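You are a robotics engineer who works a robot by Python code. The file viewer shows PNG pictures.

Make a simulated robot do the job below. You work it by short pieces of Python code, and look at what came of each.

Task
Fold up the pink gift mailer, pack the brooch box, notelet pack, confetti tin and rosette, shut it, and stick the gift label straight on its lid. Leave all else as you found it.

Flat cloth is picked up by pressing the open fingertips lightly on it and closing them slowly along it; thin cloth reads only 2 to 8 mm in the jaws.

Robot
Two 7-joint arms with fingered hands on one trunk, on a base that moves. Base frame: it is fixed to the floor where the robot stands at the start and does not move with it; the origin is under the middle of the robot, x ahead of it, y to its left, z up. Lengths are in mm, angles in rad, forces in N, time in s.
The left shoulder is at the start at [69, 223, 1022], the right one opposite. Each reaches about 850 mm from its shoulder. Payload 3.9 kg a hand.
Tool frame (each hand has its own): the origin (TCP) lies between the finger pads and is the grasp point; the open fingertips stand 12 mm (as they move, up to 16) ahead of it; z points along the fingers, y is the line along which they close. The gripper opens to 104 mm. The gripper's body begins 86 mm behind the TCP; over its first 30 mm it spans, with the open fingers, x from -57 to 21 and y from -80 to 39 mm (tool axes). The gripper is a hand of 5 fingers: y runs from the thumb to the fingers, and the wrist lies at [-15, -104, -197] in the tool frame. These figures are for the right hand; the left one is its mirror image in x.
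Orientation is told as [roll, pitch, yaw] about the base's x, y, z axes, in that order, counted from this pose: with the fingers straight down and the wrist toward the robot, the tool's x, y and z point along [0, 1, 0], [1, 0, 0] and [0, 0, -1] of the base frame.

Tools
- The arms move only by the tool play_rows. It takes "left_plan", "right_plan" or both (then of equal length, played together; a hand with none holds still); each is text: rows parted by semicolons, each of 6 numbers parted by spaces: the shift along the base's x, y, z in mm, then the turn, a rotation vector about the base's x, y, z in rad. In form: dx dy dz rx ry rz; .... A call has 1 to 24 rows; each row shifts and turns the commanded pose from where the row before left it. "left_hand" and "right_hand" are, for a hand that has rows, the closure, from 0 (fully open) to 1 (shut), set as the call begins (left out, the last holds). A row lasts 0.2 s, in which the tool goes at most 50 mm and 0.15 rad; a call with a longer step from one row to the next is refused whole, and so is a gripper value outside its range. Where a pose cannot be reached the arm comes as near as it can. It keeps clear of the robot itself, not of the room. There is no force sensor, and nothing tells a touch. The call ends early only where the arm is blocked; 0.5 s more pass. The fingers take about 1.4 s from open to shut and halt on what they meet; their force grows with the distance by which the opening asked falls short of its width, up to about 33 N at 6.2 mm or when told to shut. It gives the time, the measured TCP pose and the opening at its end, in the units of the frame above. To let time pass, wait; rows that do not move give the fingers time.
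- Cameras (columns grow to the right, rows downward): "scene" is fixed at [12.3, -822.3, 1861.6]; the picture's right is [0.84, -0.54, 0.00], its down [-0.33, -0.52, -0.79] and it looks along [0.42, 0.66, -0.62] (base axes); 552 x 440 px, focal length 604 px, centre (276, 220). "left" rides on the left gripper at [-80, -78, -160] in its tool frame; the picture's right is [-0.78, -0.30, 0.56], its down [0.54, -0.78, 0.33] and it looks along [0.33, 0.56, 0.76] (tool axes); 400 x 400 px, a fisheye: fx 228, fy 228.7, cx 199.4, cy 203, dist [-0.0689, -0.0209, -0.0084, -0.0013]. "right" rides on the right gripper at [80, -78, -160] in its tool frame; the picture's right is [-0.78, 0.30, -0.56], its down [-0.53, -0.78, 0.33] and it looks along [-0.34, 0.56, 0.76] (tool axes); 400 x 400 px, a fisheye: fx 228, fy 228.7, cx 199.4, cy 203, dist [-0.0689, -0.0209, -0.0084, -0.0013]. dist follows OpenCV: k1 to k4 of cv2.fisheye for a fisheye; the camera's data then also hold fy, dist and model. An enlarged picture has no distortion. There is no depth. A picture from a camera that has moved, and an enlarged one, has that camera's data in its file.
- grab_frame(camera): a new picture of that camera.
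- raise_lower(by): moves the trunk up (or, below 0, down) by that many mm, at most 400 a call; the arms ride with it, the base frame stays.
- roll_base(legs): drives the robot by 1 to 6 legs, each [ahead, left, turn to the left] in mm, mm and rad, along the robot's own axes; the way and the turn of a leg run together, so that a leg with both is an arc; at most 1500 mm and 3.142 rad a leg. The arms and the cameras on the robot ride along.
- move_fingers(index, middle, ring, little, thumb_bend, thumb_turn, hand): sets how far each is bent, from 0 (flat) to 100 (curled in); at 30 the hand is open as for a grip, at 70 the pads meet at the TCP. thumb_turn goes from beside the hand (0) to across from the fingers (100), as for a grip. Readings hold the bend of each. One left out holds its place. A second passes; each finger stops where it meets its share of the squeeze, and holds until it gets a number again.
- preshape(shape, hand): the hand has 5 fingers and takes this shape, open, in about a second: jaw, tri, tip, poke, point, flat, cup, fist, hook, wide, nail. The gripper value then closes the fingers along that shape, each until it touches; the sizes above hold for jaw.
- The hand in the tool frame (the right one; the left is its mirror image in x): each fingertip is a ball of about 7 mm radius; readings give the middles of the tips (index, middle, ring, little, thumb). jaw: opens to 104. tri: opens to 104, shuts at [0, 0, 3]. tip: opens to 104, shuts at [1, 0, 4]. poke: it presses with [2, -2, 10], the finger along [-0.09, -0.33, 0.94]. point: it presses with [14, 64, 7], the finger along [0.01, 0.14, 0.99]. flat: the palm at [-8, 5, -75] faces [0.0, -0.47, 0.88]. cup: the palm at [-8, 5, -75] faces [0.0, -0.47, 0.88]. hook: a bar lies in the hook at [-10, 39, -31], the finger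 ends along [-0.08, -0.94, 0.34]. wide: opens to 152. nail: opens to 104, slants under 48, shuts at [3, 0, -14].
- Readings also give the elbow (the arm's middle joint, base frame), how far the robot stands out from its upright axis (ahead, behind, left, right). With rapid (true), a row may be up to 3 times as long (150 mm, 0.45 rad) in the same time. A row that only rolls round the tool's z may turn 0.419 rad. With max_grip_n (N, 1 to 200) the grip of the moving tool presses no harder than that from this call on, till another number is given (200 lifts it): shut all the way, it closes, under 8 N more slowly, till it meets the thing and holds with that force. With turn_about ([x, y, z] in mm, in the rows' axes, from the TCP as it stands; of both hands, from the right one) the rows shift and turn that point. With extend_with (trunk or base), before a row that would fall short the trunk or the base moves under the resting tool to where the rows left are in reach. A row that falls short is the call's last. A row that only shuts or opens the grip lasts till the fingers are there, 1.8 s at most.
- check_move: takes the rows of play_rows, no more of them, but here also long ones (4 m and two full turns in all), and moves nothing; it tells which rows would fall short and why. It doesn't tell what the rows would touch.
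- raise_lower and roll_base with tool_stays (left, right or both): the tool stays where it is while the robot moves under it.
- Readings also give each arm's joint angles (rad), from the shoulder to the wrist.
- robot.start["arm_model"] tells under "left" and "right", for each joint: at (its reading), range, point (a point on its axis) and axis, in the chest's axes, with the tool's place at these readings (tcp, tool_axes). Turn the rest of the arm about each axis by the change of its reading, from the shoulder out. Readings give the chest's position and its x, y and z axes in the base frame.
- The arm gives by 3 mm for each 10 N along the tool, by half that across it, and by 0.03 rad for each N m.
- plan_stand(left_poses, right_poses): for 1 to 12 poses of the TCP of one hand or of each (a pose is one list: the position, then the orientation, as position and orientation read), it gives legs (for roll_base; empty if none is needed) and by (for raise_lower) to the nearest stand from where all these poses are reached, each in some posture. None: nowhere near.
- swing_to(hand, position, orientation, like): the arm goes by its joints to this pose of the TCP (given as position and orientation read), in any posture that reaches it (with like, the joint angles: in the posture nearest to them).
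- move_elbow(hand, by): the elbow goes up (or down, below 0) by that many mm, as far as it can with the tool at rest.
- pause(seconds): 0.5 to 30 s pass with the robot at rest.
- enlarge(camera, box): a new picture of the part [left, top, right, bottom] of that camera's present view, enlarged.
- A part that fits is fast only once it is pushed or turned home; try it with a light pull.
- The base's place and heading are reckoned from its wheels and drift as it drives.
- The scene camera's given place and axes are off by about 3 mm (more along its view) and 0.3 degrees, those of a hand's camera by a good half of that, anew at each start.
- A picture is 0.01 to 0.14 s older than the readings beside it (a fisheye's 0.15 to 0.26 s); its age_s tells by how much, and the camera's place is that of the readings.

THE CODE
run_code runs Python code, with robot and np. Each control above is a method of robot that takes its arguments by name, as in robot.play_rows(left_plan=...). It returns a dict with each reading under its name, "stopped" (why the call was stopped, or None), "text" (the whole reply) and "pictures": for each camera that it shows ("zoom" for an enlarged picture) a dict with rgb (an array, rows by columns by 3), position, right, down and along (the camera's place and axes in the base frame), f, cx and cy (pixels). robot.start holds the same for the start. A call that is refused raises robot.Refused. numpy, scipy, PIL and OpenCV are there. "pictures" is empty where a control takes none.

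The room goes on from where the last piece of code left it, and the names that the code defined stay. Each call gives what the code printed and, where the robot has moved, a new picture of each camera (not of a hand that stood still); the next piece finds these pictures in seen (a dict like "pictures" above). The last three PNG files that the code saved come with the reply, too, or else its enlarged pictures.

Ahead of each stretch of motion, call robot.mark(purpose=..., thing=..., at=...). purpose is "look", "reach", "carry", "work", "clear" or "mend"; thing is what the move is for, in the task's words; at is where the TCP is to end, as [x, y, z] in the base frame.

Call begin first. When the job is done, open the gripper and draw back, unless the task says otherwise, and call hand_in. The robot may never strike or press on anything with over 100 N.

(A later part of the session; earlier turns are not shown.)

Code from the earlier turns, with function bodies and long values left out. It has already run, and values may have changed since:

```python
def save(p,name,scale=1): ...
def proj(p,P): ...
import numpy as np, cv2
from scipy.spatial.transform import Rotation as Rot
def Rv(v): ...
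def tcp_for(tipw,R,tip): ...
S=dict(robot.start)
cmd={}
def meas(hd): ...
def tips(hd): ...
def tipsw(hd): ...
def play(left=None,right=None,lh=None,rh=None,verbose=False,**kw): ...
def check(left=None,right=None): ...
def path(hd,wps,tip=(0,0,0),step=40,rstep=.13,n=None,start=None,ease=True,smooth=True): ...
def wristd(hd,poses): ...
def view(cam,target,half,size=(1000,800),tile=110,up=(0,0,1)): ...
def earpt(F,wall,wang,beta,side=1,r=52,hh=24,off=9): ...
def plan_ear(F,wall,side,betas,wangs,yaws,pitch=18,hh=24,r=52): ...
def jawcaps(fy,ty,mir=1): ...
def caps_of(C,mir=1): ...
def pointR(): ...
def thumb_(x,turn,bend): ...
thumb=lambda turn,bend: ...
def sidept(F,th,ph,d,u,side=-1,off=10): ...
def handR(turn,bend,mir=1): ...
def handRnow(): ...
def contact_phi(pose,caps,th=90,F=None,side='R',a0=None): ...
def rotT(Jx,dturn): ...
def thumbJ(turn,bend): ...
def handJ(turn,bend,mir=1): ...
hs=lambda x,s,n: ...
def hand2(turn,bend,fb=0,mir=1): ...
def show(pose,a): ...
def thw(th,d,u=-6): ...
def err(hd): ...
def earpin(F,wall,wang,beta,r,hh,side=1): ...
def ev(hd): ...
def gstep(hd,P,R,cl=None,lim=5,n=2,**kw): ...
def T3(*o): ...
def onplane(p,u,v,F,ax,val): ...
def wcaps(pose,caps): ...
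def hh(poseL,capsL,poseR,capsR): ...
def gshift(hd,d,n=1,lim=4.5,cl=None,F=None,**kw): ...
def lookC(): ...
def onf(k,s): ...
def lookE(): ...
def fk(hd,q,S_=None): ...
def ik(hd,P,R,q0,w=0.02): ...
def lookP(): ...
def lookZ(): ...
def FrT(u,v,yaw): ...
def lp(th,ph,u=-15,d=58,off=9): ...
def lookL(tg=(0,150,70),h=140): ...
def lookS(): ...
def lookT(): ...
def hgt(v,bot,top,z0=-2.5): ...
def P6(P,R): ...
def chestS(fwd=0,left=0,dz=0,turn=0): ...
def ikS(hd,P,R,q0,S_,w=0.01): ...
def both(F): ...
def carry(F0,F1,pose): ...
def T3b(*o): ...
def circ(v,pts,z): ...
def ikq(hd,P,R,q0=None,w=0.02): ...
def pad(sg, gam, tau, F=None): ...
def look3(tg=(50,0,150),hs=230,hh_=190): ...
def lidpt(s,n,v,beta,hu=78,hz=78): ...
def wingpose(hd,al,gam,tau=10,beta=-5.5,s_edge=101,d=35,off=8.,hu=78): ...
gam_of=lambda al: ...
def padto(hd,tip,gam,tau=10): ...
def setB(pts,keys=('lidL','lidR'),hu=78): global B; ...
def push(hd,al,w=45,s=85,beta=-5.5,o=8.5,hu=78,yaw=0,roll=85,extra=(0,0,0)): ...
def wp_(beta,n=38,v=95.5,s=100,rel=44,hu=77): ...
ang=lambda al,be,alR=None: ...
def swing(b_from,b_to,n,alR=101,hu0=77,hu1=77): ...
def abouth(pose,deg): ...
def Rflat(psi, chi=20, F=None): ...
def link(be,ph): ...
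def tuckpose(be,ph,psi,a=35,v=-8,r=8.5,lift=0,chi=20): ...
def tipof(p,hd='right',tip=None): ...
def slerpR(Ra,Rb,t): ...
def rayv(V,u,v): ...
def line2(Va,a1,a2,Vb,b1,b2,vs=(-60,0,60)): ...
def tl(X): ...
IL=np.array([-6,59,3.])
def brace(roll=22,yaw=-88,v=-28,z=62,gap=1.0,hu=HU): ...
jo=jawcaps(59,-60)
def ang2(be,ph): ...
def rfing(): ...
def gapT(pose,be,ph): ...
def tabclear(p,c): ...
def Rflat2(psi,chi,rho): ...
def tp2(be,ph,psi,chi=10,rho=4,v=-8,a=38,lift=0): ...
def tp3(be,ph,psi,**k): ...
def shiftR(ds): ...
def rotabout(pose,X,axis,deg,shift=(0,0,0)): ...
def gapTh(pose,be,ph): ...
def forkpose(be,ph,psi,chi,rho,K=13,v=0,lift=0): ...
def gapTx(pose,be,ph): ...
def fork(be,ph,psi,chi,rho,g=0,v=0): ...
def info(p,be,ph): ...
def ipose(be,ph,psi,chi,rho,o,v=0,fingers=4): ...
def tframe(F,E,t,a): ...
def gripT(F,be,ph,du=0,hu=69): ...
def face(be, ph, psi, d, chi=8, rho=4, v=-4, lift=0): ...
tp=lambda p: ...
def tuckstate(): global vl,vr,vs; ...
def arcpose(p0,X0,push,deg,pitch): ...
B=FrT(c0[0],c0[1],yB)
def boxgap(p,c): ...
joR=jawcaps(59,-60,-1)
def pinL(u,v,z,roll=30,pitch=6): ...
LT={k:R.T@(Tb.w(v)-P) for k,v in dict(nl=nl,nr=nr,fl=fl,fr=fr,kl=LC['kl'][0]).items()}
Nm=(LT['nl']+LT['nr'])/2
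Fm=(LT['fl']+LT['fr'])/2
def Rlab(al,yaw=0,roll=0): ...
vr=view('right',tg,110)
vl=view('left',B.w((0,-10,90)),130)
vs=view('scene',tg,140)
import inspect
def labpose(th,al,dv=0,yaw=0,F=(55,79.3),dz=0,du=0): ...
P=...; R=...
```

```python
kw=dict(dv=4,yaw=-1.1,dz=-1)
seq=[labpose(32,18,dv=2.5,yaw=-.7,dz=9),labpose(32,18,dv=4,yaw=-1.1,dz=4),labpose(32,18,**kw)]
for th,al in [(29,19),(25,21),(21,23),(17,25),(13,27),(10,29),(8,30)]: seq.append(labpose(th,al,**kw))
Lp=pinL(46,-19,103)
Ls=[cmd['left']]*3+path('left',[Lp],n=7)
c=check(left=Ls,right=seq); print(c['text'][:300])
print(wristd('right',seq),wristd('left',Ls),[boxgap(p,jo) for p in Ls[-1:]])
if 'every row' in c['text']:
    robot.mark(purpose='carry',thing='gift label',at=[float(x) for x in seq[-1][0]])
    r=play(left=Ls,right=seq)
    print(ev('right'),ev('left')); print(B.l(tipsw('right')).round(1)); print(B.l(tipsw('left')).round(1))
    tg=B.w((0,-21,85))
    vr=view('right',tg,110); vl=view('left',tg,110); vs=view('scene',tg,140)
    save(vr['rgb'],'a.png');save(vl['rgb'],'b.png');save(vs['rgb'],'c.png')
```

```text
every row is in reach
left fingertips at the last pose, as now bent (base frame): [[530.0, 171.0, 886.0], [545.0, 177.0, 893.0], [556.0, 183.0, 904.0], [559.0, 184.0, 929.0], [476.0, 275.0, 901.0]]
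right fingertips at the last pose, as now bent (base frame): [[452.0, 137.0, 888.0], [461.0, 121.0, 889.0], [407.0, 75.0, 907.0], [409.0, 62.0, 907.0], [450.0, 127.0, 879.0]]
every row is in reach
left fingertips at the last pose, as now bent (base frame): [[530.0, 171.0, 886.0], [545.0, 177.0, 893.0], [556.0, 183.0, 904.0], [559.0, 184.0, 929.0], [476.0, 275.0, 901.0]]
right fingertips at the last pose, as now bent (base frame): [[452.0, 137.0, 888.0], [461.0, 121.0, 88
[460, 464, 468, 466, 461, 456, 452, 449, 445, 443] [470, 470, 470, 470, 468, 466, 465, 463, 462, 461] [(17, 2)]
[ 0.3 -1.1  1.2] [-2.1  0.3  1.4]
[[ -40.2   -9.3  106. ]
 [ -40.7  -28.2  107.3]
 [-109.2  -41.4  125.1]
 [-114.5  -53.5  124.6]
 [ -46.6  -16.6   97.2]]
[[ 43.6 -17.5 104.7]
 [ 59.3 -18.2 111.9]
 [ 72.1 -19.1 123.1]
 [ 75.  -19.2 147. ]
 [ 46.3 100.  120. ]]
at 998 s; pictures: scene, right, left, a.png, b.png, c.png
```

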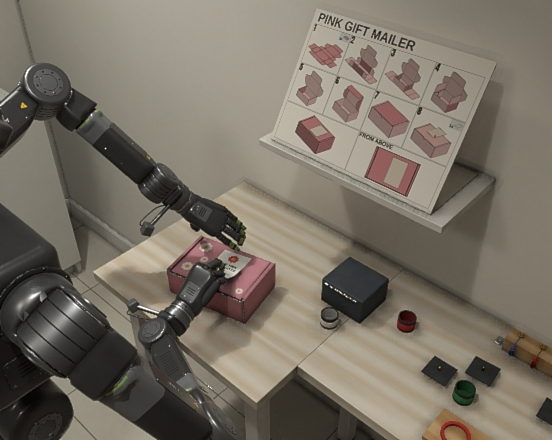

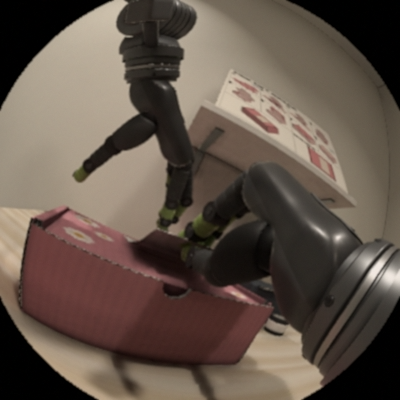

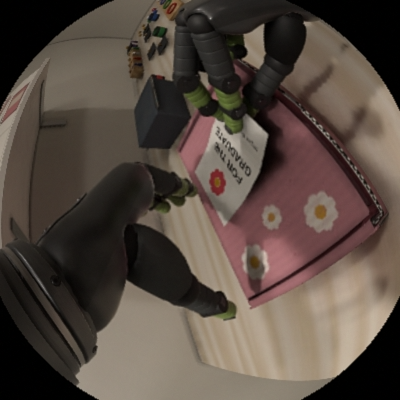

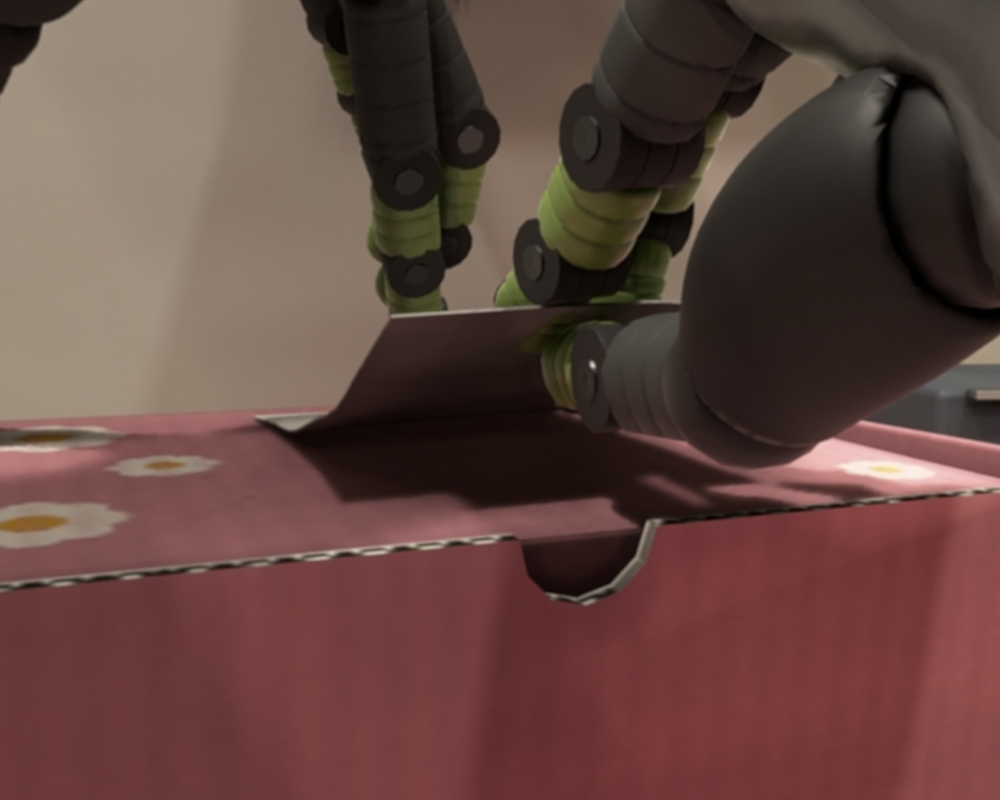

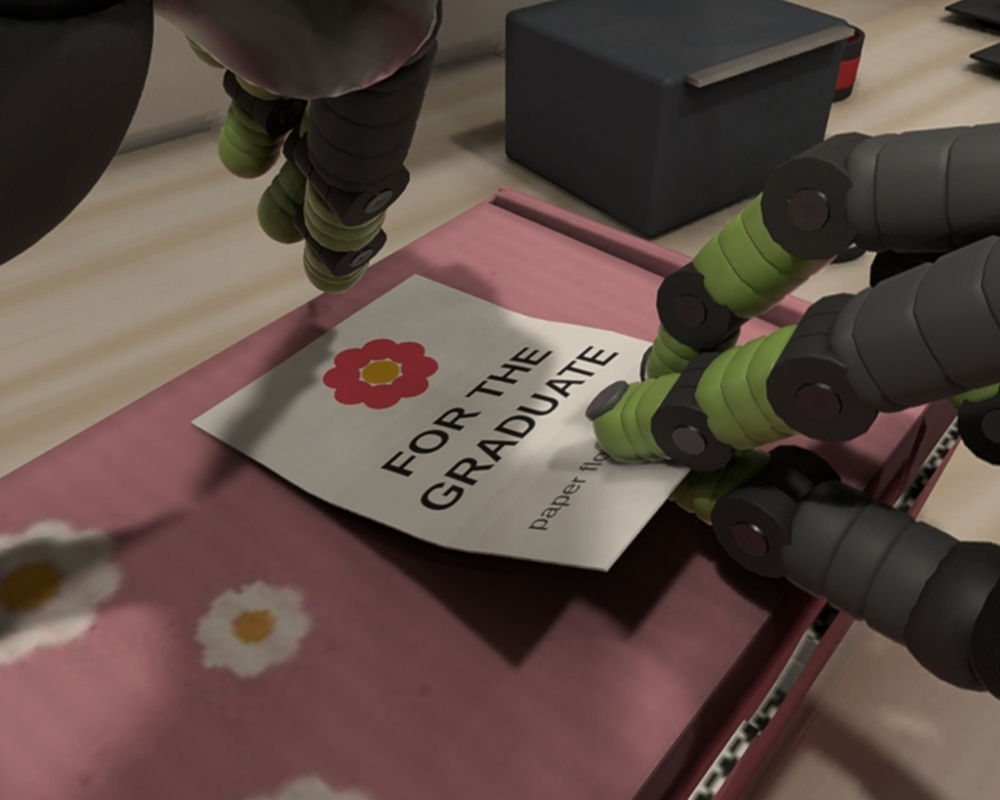

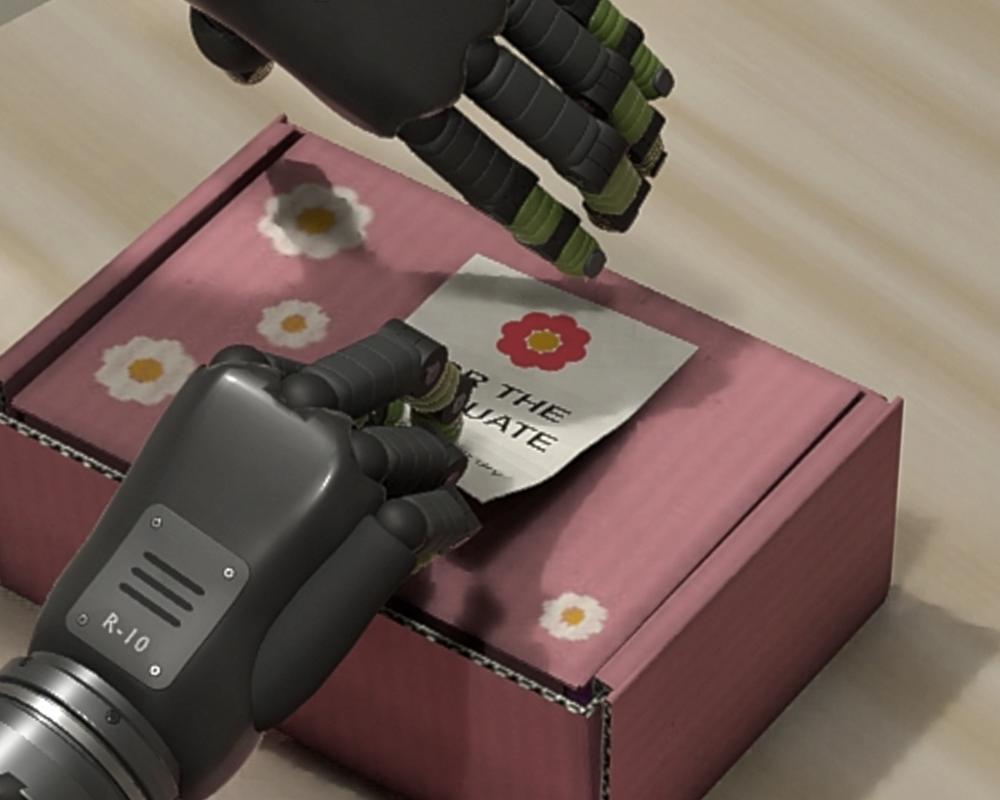

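```python
zl=lambda u:75.3+(u+71.7)*(79.5-75.3)/139.2
def onlid(p,x,y,dz=0):
    z=78
    for _ in range(3): X=onplane(p,x,y,B,2,z); z=zl(X[0])+dz
    return X
for nm,p,pts in [('vs',vs,[(476,254),(698,347),(420,304),(622,428),(314,220),(293,323),(146,369),(573,615),(304,131),(860,392)]),('vl',vl,[(192,422),(415,274),(318,499),(535,317),(254,626),(32,587),(490,201),(0,475)])]:
    print(nm,[onlid(p,*q).tolist() for q in pts])
print(onplane(vs,284,116,B,2,78.7),onplane(vs,902,398,B,2,78))
print(T3((vs,476,254),(vl,192,422),(vr,256,418)),T3((vs,698,347),(vl,415,274)),T3((vl,607,571),(vr,391,314)))
print(onplane(vs,482,502,B,2,107))
```

```text
vs [[52.7, 24.4, 79.1], [55.8, -50.7, 79.1], [26.3, 25.5, 78.3], [16.4, -51.3, 78.0], [38.3, 72.3, 78.6], [-0.6, 51.1, 77.4], [-39.3, 74.4, 76.3], [-51.0, -80.8, 75.9], [68.5, 98.3, 79.5], [65.9, -98.8, 79.5]]
vl [[53.1, 22.8, 79.1], [56.4, -53.8, 79.2], [14.4, 20.8, 77.9], [19.4, -59.4, 78.0], [-0.1, 49.7, 77.5], [38.2, 70.4, 78.6], [66.7, -98.4, 79.5], [69.9, 58.8, 79.6]]
[ 71.5 108.   78.7] [  72. -109.   78.]
(array([52.8, 23.3, 78.3]), array([1.3, 1. , 1.6])) (array([ 54.3, -51.7,  80.9]), array([0.1, 0.1])) (array([-54.6,  20.8, 106.4]), array([0.2, 0.2]))
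[-55.5 -54.  107. ]
at 998 s; pictures: none, as the robot has not moved
```

```python
def ortho(p,sc=4.5,u0=-100,u1=90,v0=-120,v1=120,dz=0,grid=True):
    Hh=int((u1-u0)*sc); Wd=int((v1-v0)*sc)
    vv,uu=np.meshgrid(v1-(np.arange(Wd)+.5)/sc,u1-(np.arange(Hh)+.5)/sc)
    X=np.stack([uu,vv,zl(uu)+dz],-1)
    Pw=B.w(X.reshape(-1,3)).reshape(X.shape)
    q=proj(p,Pw).astype(np.float32)
    im=cv2.remap(np.ascontiguousarray(p['rgb']),q[...,0]-.5,q[...,1]-.5,cv2.INTER_CUBIC)
    if grid:
        for u in (55,-59): cv2.line(im,(0,int((u1-u)*sc)),(Wd,int((u1-u)*sc)),(0,255,255),1)
        for v in (17,-59): cv2.line(im,(int((v1-v)*sc),0),(int((v1-v)*sc),Hh),(0,255,255),1)
    return im
save(ortho(vs),'a.png'); save(ortho(vl),'b.png')
z=robot.enlarge(camera='scene',box=[345,125,440,205])['pictures']['zoom']; save(z['rgb'],'c.png'); print(z['rgb'].shape)
```

```text
(440, 552, 3)
at 998 s; pictures: a.png, b.png, c.png
```

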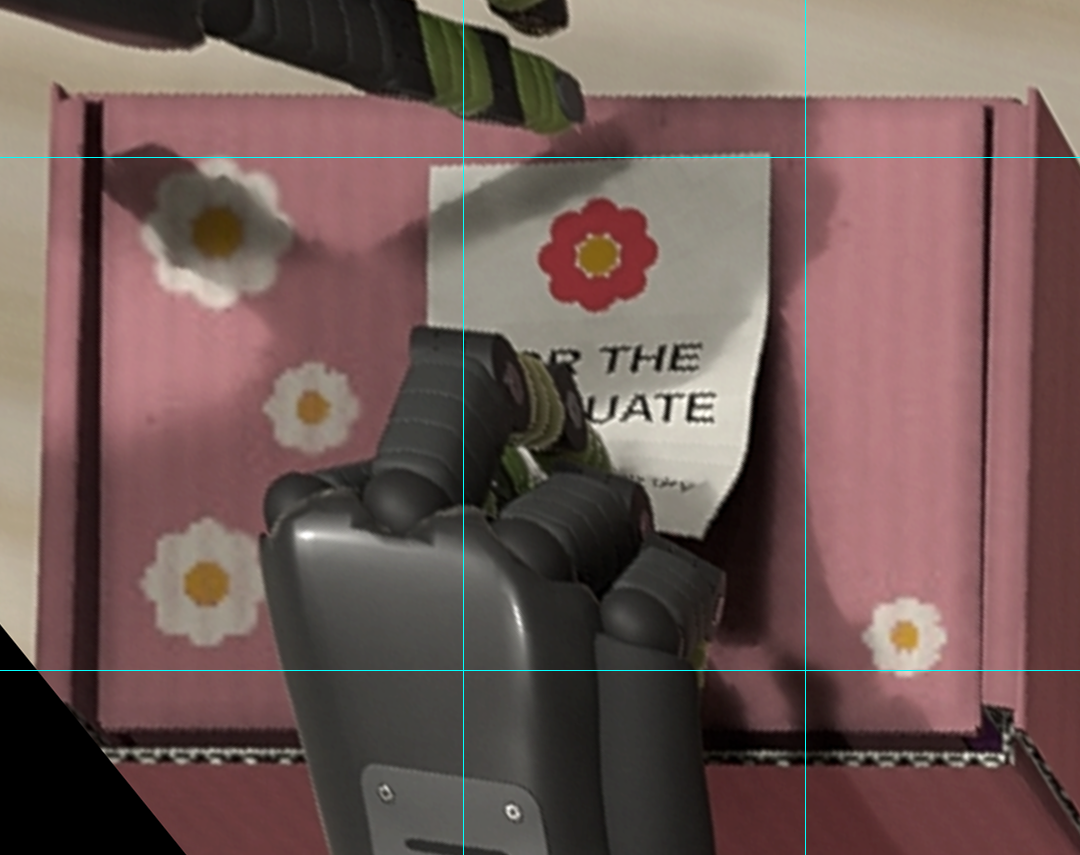

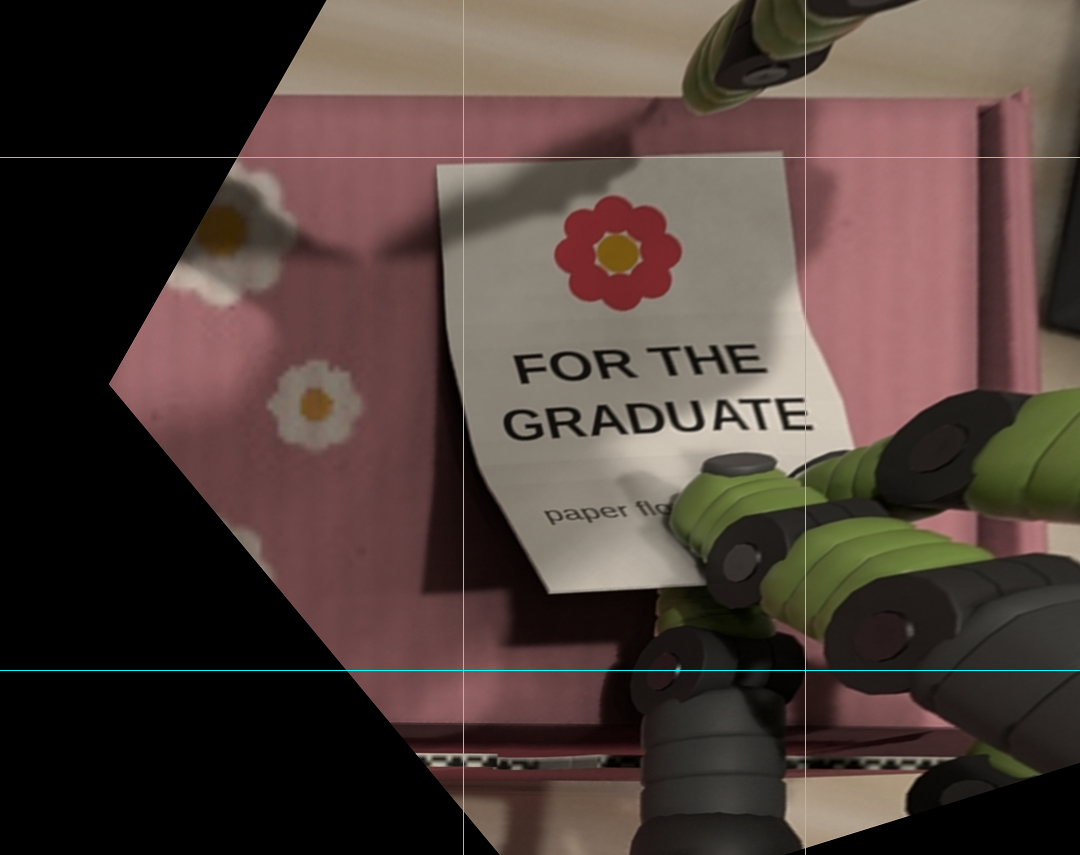

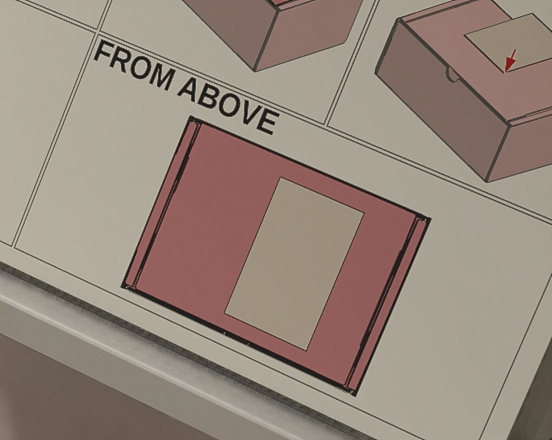

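```python
seq=[labpose(8,30,dv=4-7*s,yaw=-1.1-2.3*s,dz=-1,du=.5*s) for s in (.2,.5,.8,1)]
robot.mark(purpose='carry',thing='gift label',at=[float(x) for x in seq[-1][0]])
r=play(right=seq)
print(ev('right'),ev('left')); print(B.l(tipsw('right')).round(1))
vl=view('left',tg,130); vs=view('scene',tg,150)
save(ortho(vs),'a.png');save(ortho(vl),'b.png');save(vl['rgb'],'c.png')
```

```text
[ 0.3 -0.  -0.9] [-2.1  0.2  1.6]
[[ -39.1  -11.5  103.9]
 [ -40.2  -30.3  105.2]
 [-109.   -41.1  123.2]
 [-114.8  -53.1  122.7]
 [ -45.8  -18.5   95.1]]
at 999 s; pictures: scene, a.png, b.png, c.png
```

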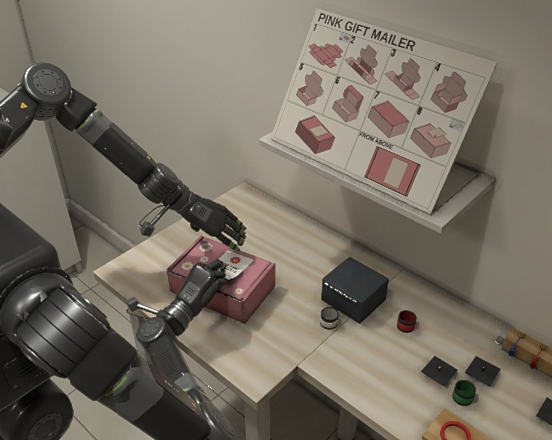

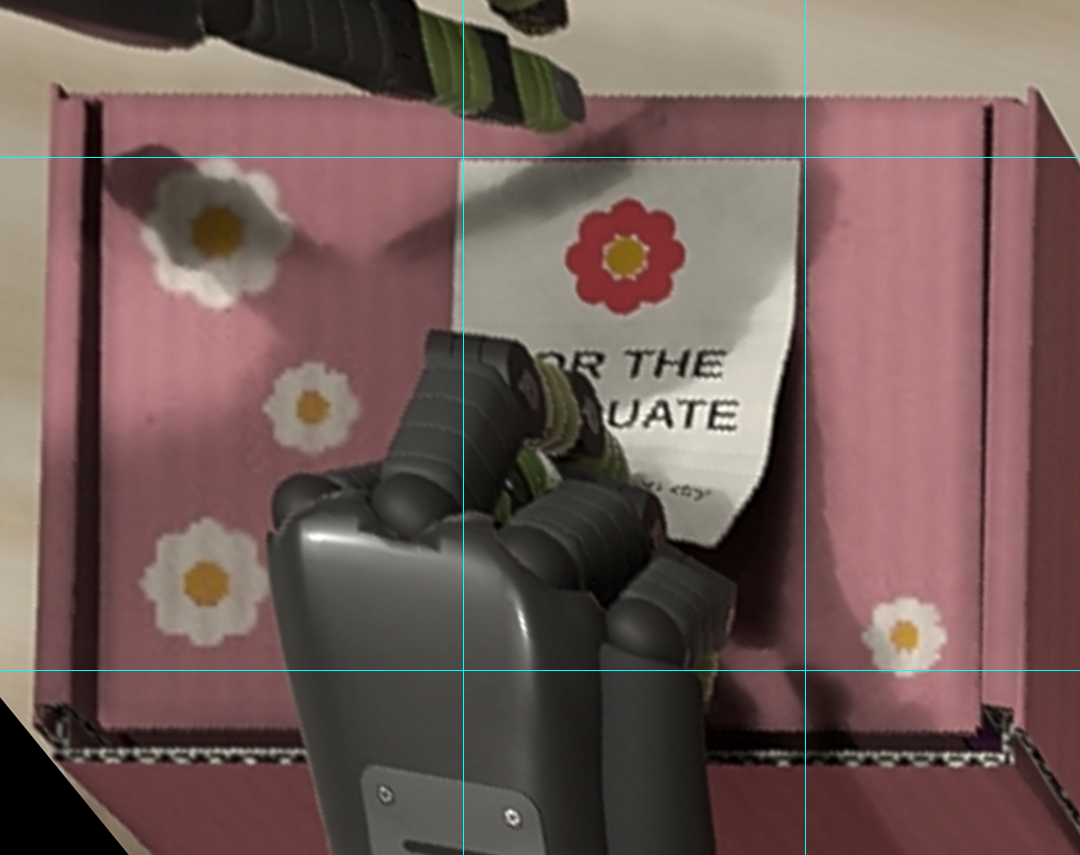

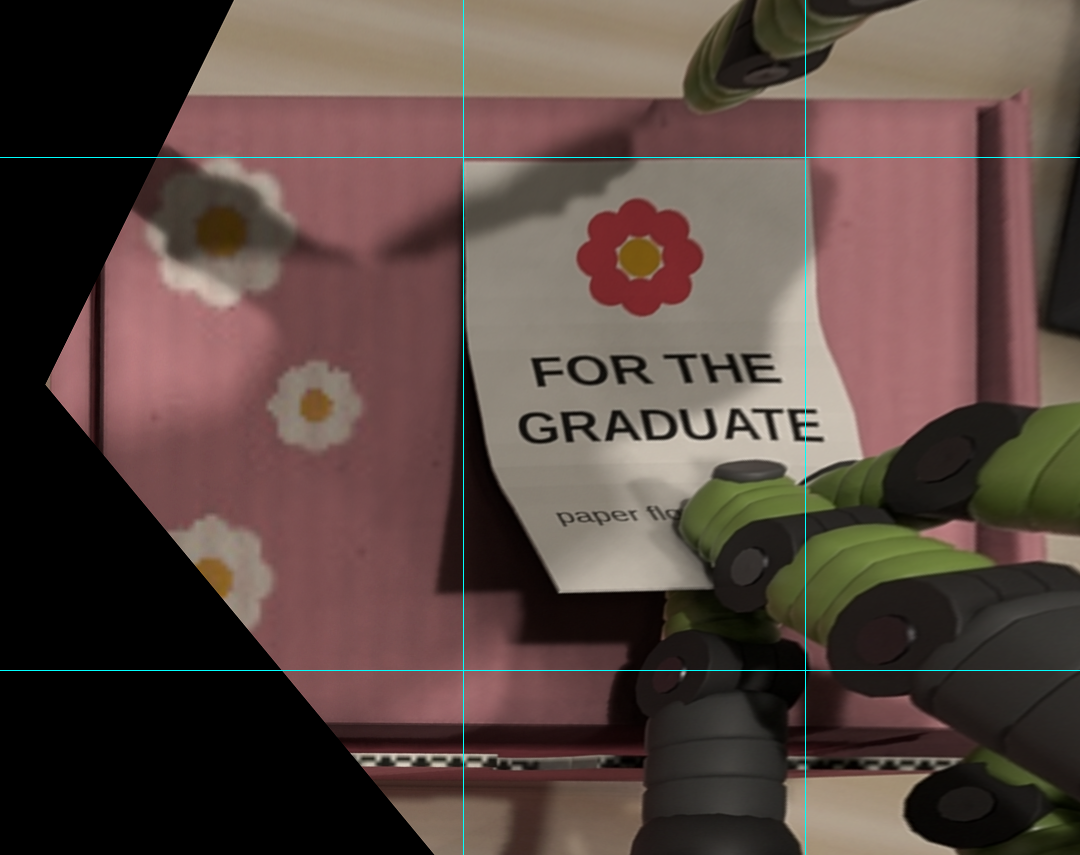

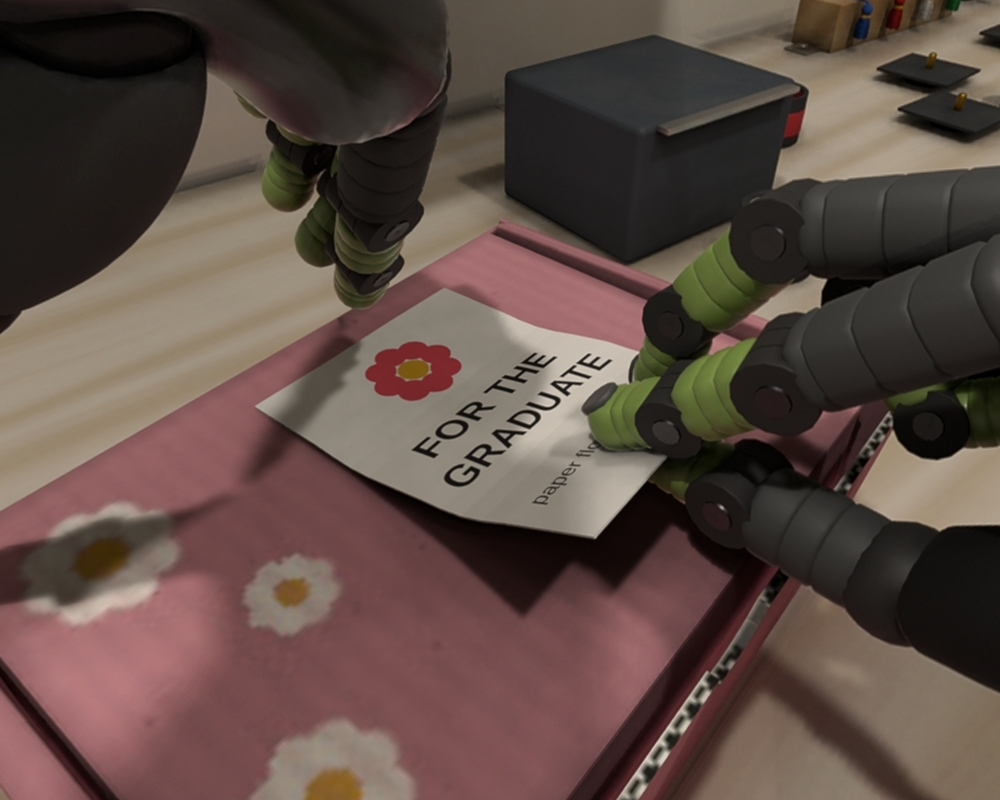

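```python
Ls=[pinL(43,-21,98),pinL(40.5,-22,92),pinL(40,-22,87),pinL(40,-22,84),pinL(40,-22,81.5)]
robot.mark(purpose='work',thing='gift label',at=[float(x) for x in Ls[-1][0]])
t0=tips('left').copy()
r=play(left=Ls)
print(ev('right'),ev('left')); print(B.l(tipsw('left')).round(1)); print((tips('left')-t0).round(1)); print(B.l(tipsw('right')).round(1))
vl=view('left',tg,130); vs=view('scene',tg,150); vr=view('right',B.w((-20,-21,85)),110)
save(ortho(vs),'a.png');save(vr['rgb'],'b.png');save(vl['rgb'],'c.png')
```

```text
[ 0.5 -0.4 -0.8] [-0.7 -0.2  1.5]
[[ 40.  -21.3  83.8]
 [ 54.6 -22.   90.8]
 [ 67.5 -22.9 102.1]
 [ 70.2 -22.8 126. ]
 [ 41.5  96.2  98.2]]
[[ 1.  -0.1  0.3]
 [ 0.   0.   0. ]
 [ 0.   0.   0. ]
 [ 0.   0.   0. ]
 [ 0.   0.   0. ]]
[[ -39.3  -12.6  104.9]
 [ -40.4  -29.5  106. ]
 [-109.   -41.4  123.2]
 [-114.8  -53.4  122.7]
 [ -45.7  -18.9   95.2]]
at 1000 s; pictures: scene, left, a.png, b.png, c.png
```

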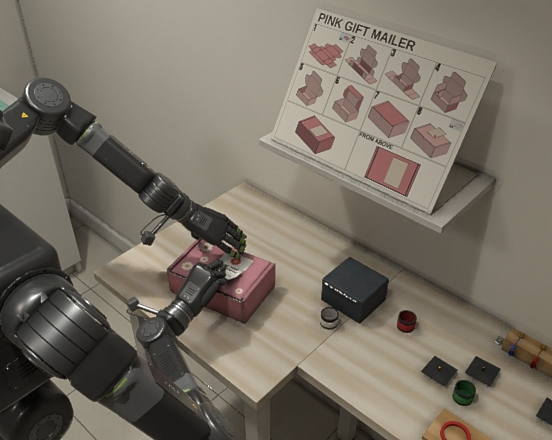

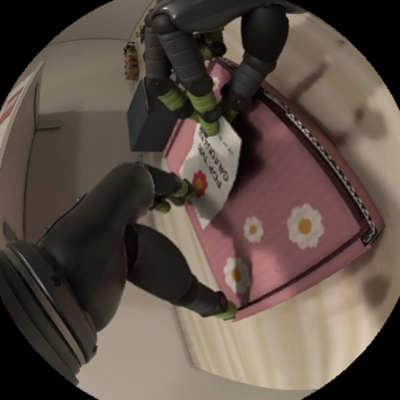

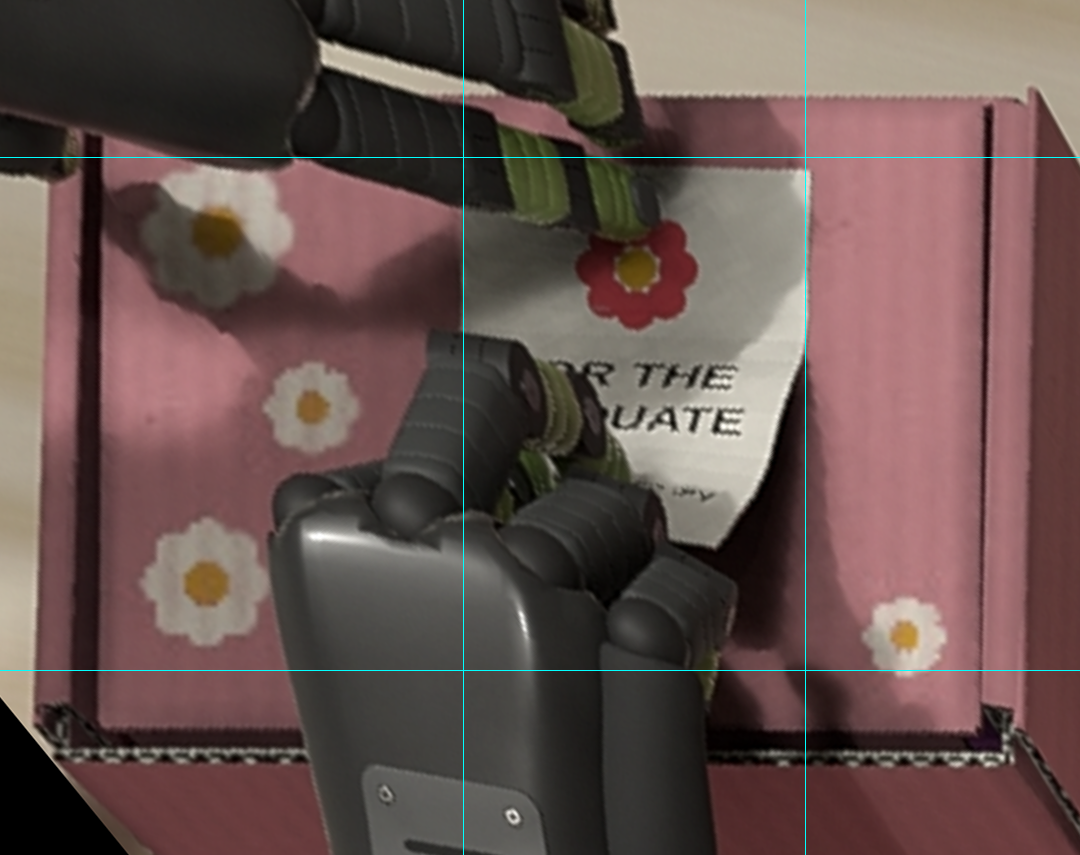

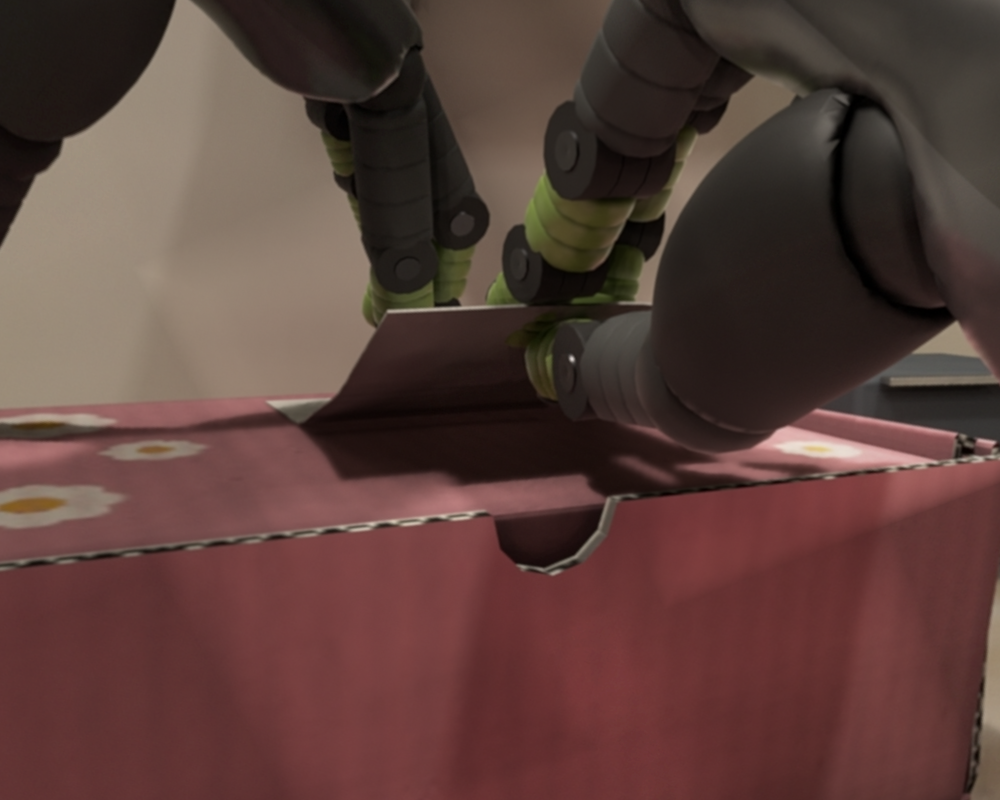

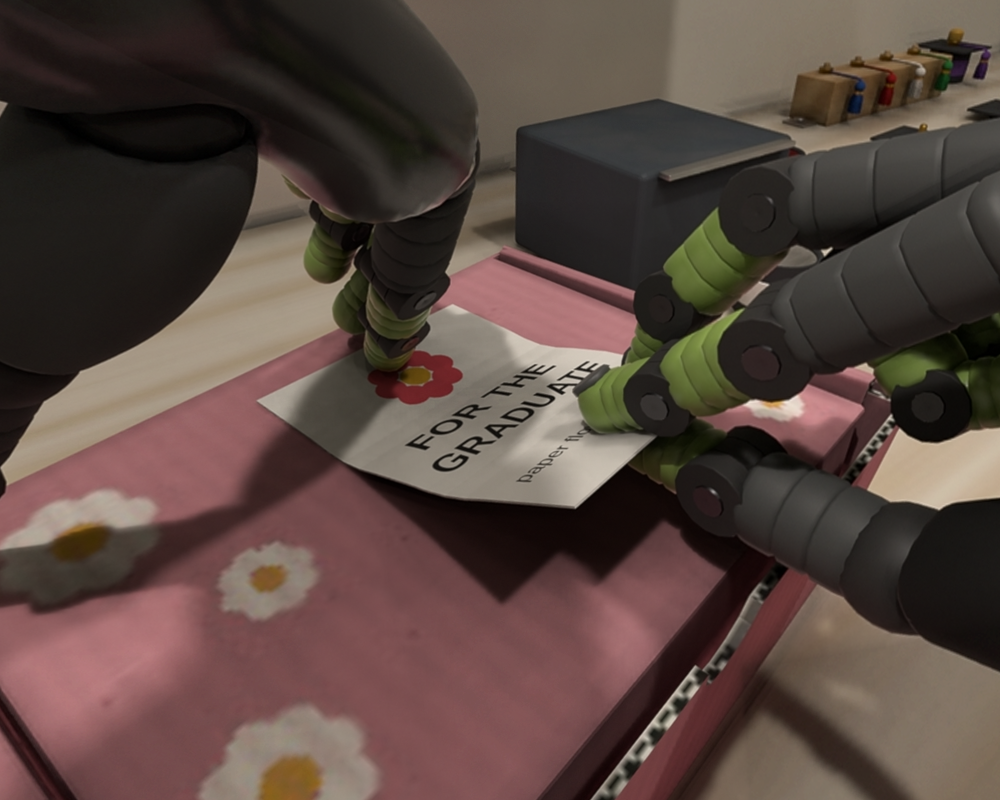

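```python
save(ortho(vl),'a.png')
print(IL, tips('left'))
print(S.get('left_opening'),S.get('right_opening'),[k for k in S.keys()])
```

```text
[-6. 59.  3.] [[ -5.2  58.2   2.8]
 [ 11.   58.6   4. ]
 [ 27.8  58.7   0.6]
 [ 42.1  56.6 -18.6]
 [  0.1 -60.1   1.1]]
None None ['stopped', 'text', 'clock', 'left_position', 'left_orientation', 'left_finger_gap', 'left_shape', 'left_bend', 'left_fingertips', 'left_joint angles', 'left_elbow', 'right_position', 'right_orientation', 'right_finger_gap', 'right_shape', 'right_bend', 'right_fingertips', 'right_joint angles', 'right_elbow', 'trunk travel left (down, up)', 'robot x, y, heading', 'stands out', 'chest position', 'chest axes', 'pictures', 'arm_model', 'right hand out of reach, approached as far as the arm can', "left joints allow a turn about the tool's z of", "right joints allow a turn about the tool's z of"]
at 1000 s; pictures: a.png
```

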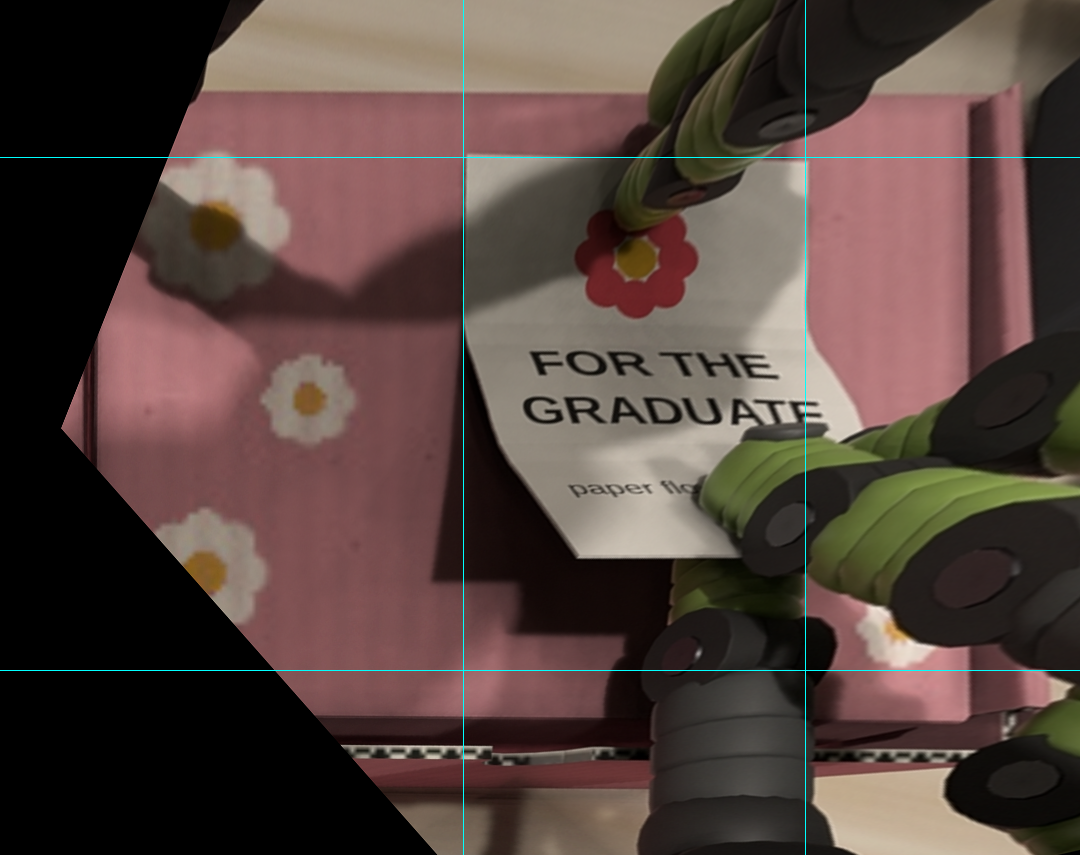

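```python
robot.mark(purpose='work',thing='gift label',at=[float(x) for x in pinL(40,-22,77.5)[0]])
r=play(left=[pinL(40,-22,79.5),pinL(40,-22,77.5),pinL(40,-22,77.5)])
print(ev('right'),ev('left')); print(B.l(tipsw('left')).round(1)); print((tips('left')-t0).round(1))
Pm,Rm=meas('left'); print('rot err',Rot.from_matrix(Rm@cmd['left'][1].T).as_rotvec()@B.R)
vs0=view('scene',tg,150); vl0=view('left',tg,130)
save(ortho(vs0),'a.png'); save(vl0['rgb'],'b.png')
```

```text
[ 0.2 -0.5 -0.8] [-1.7  2.   4. ]
[[ 38.3 -19.7  84. ]
 [ 53.9 -19.8  90.1]
 [ 66.8 -20.5 101.5]
 [ 69.5 -20.1 125.4]
 [ 41.1  98.6  95.9]]
[[ 0.6  0.4 -1.1]
 [ 0.   0.   0. ]
 [ 0.   0.   0. ]
 [ 0.   0.   0. ]
 [ 0.   0.   0. ]]
rot err [-0. -0. -0.]
at 1011 s; pictures: scene, left, a.png, b.png
```

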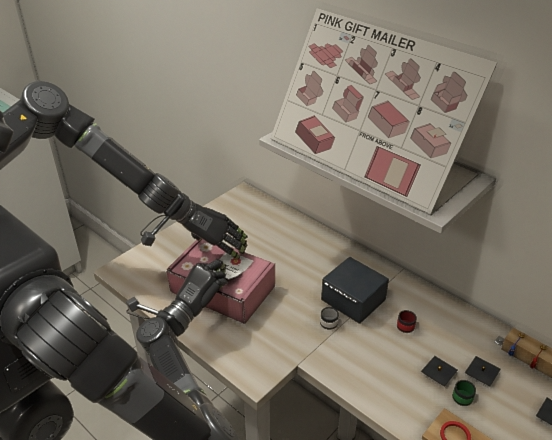

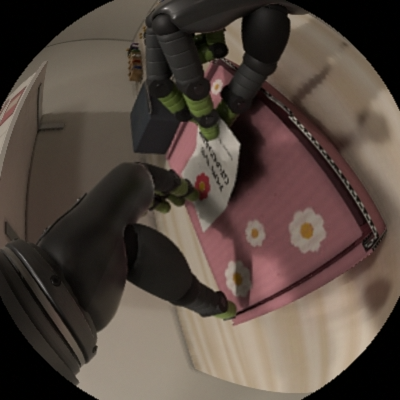

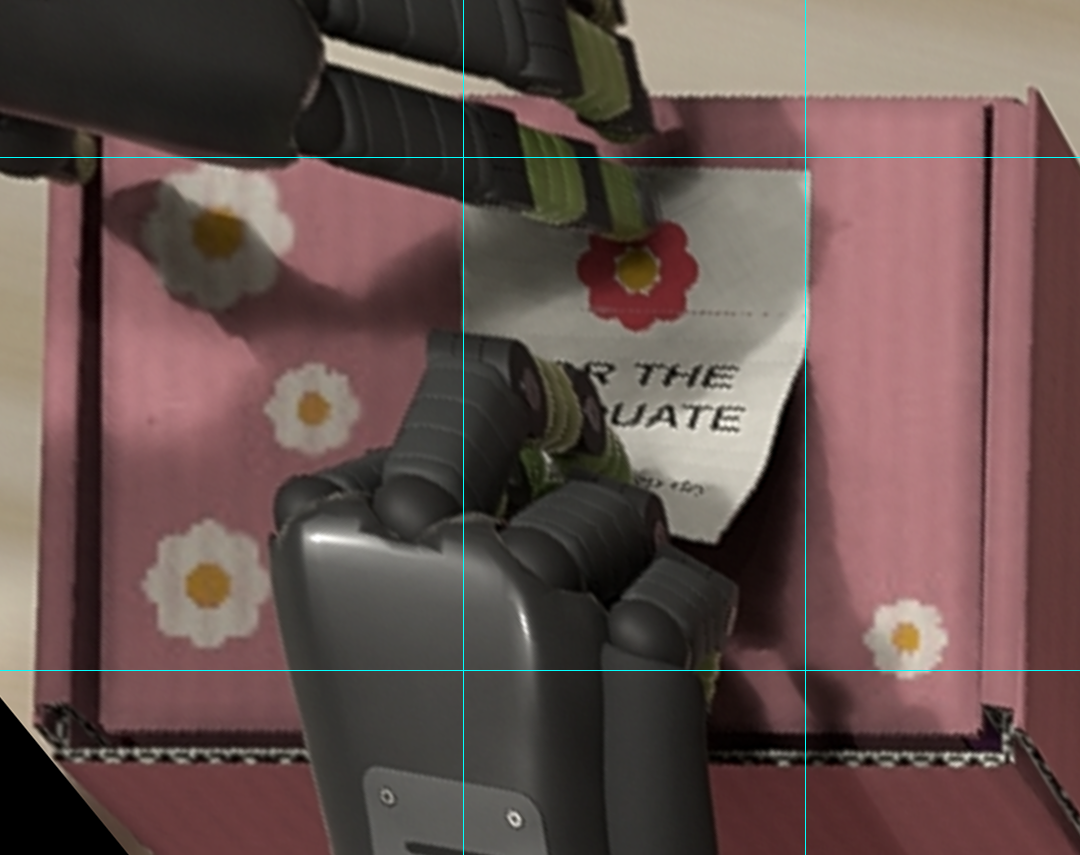

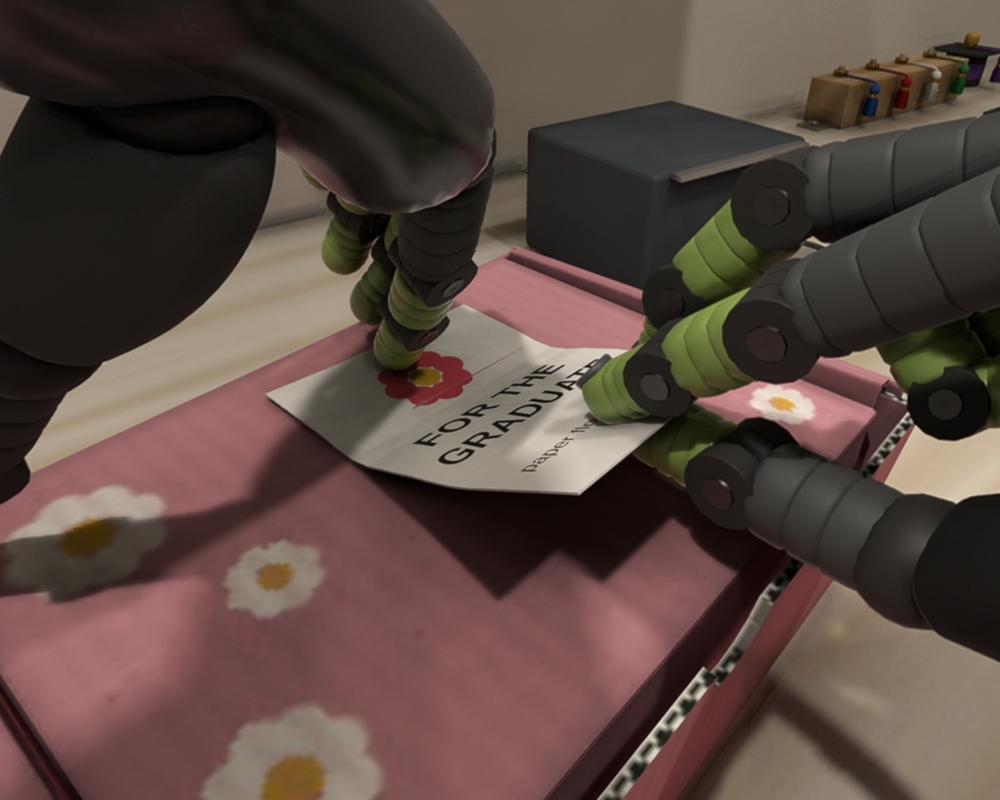

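```python
P,R=cmd['right']
Rs=[(P,R)]*3+[(P+B.R@np.array([-1.5,0,-.5]),R),(P+B.R@np.array([-3.,0,-1.]),R)]
Ls=[pinL(40,-22,83),pinL(39,-22,90),pinL(36,-22,95,roll=26),pinL(33,-22,97,roll=21),pinL(31,-22,97,roll=18)]
robot.mark(purpose='work',thing='gift label',at=[float(x) for x in Rs[-1][0]])
r=play(left=Ls,right=Rs)
print(ev('right'),ev('left')); print(B.l(tipsw('left')).round(1)); print(B.l(tipsw('right')).round(1))
vs=view('scene',tg,150); vl=view('left',tg,110)
save(ortho(vs),'a.png'); save(ortho(vl),'b.png'); save(vl['rgb'],'c.png')
```

```text
[ 0.7 -2.6 -1.5] [-2.3  0.8 -0.3]
[[ 29.2 -20.6  96.1]
 [ 45.6 -20.8 101.1]
 [ 60.4 -21.7 109.6]
 [ 68.  -21.9 132.4]
 [ 34.3  97.4 112.3]]
[[ -42.1  -13.4  103.6]
 [ -42.6  -31.6  102.7]
 [-112.3  -43.5  121.7]
 [-118.1  -55.5  121.2]
 [ -47.   -21.6   93.8]]
at 1013 s; pictures: scene, left, a.png, b.png, c.png
```

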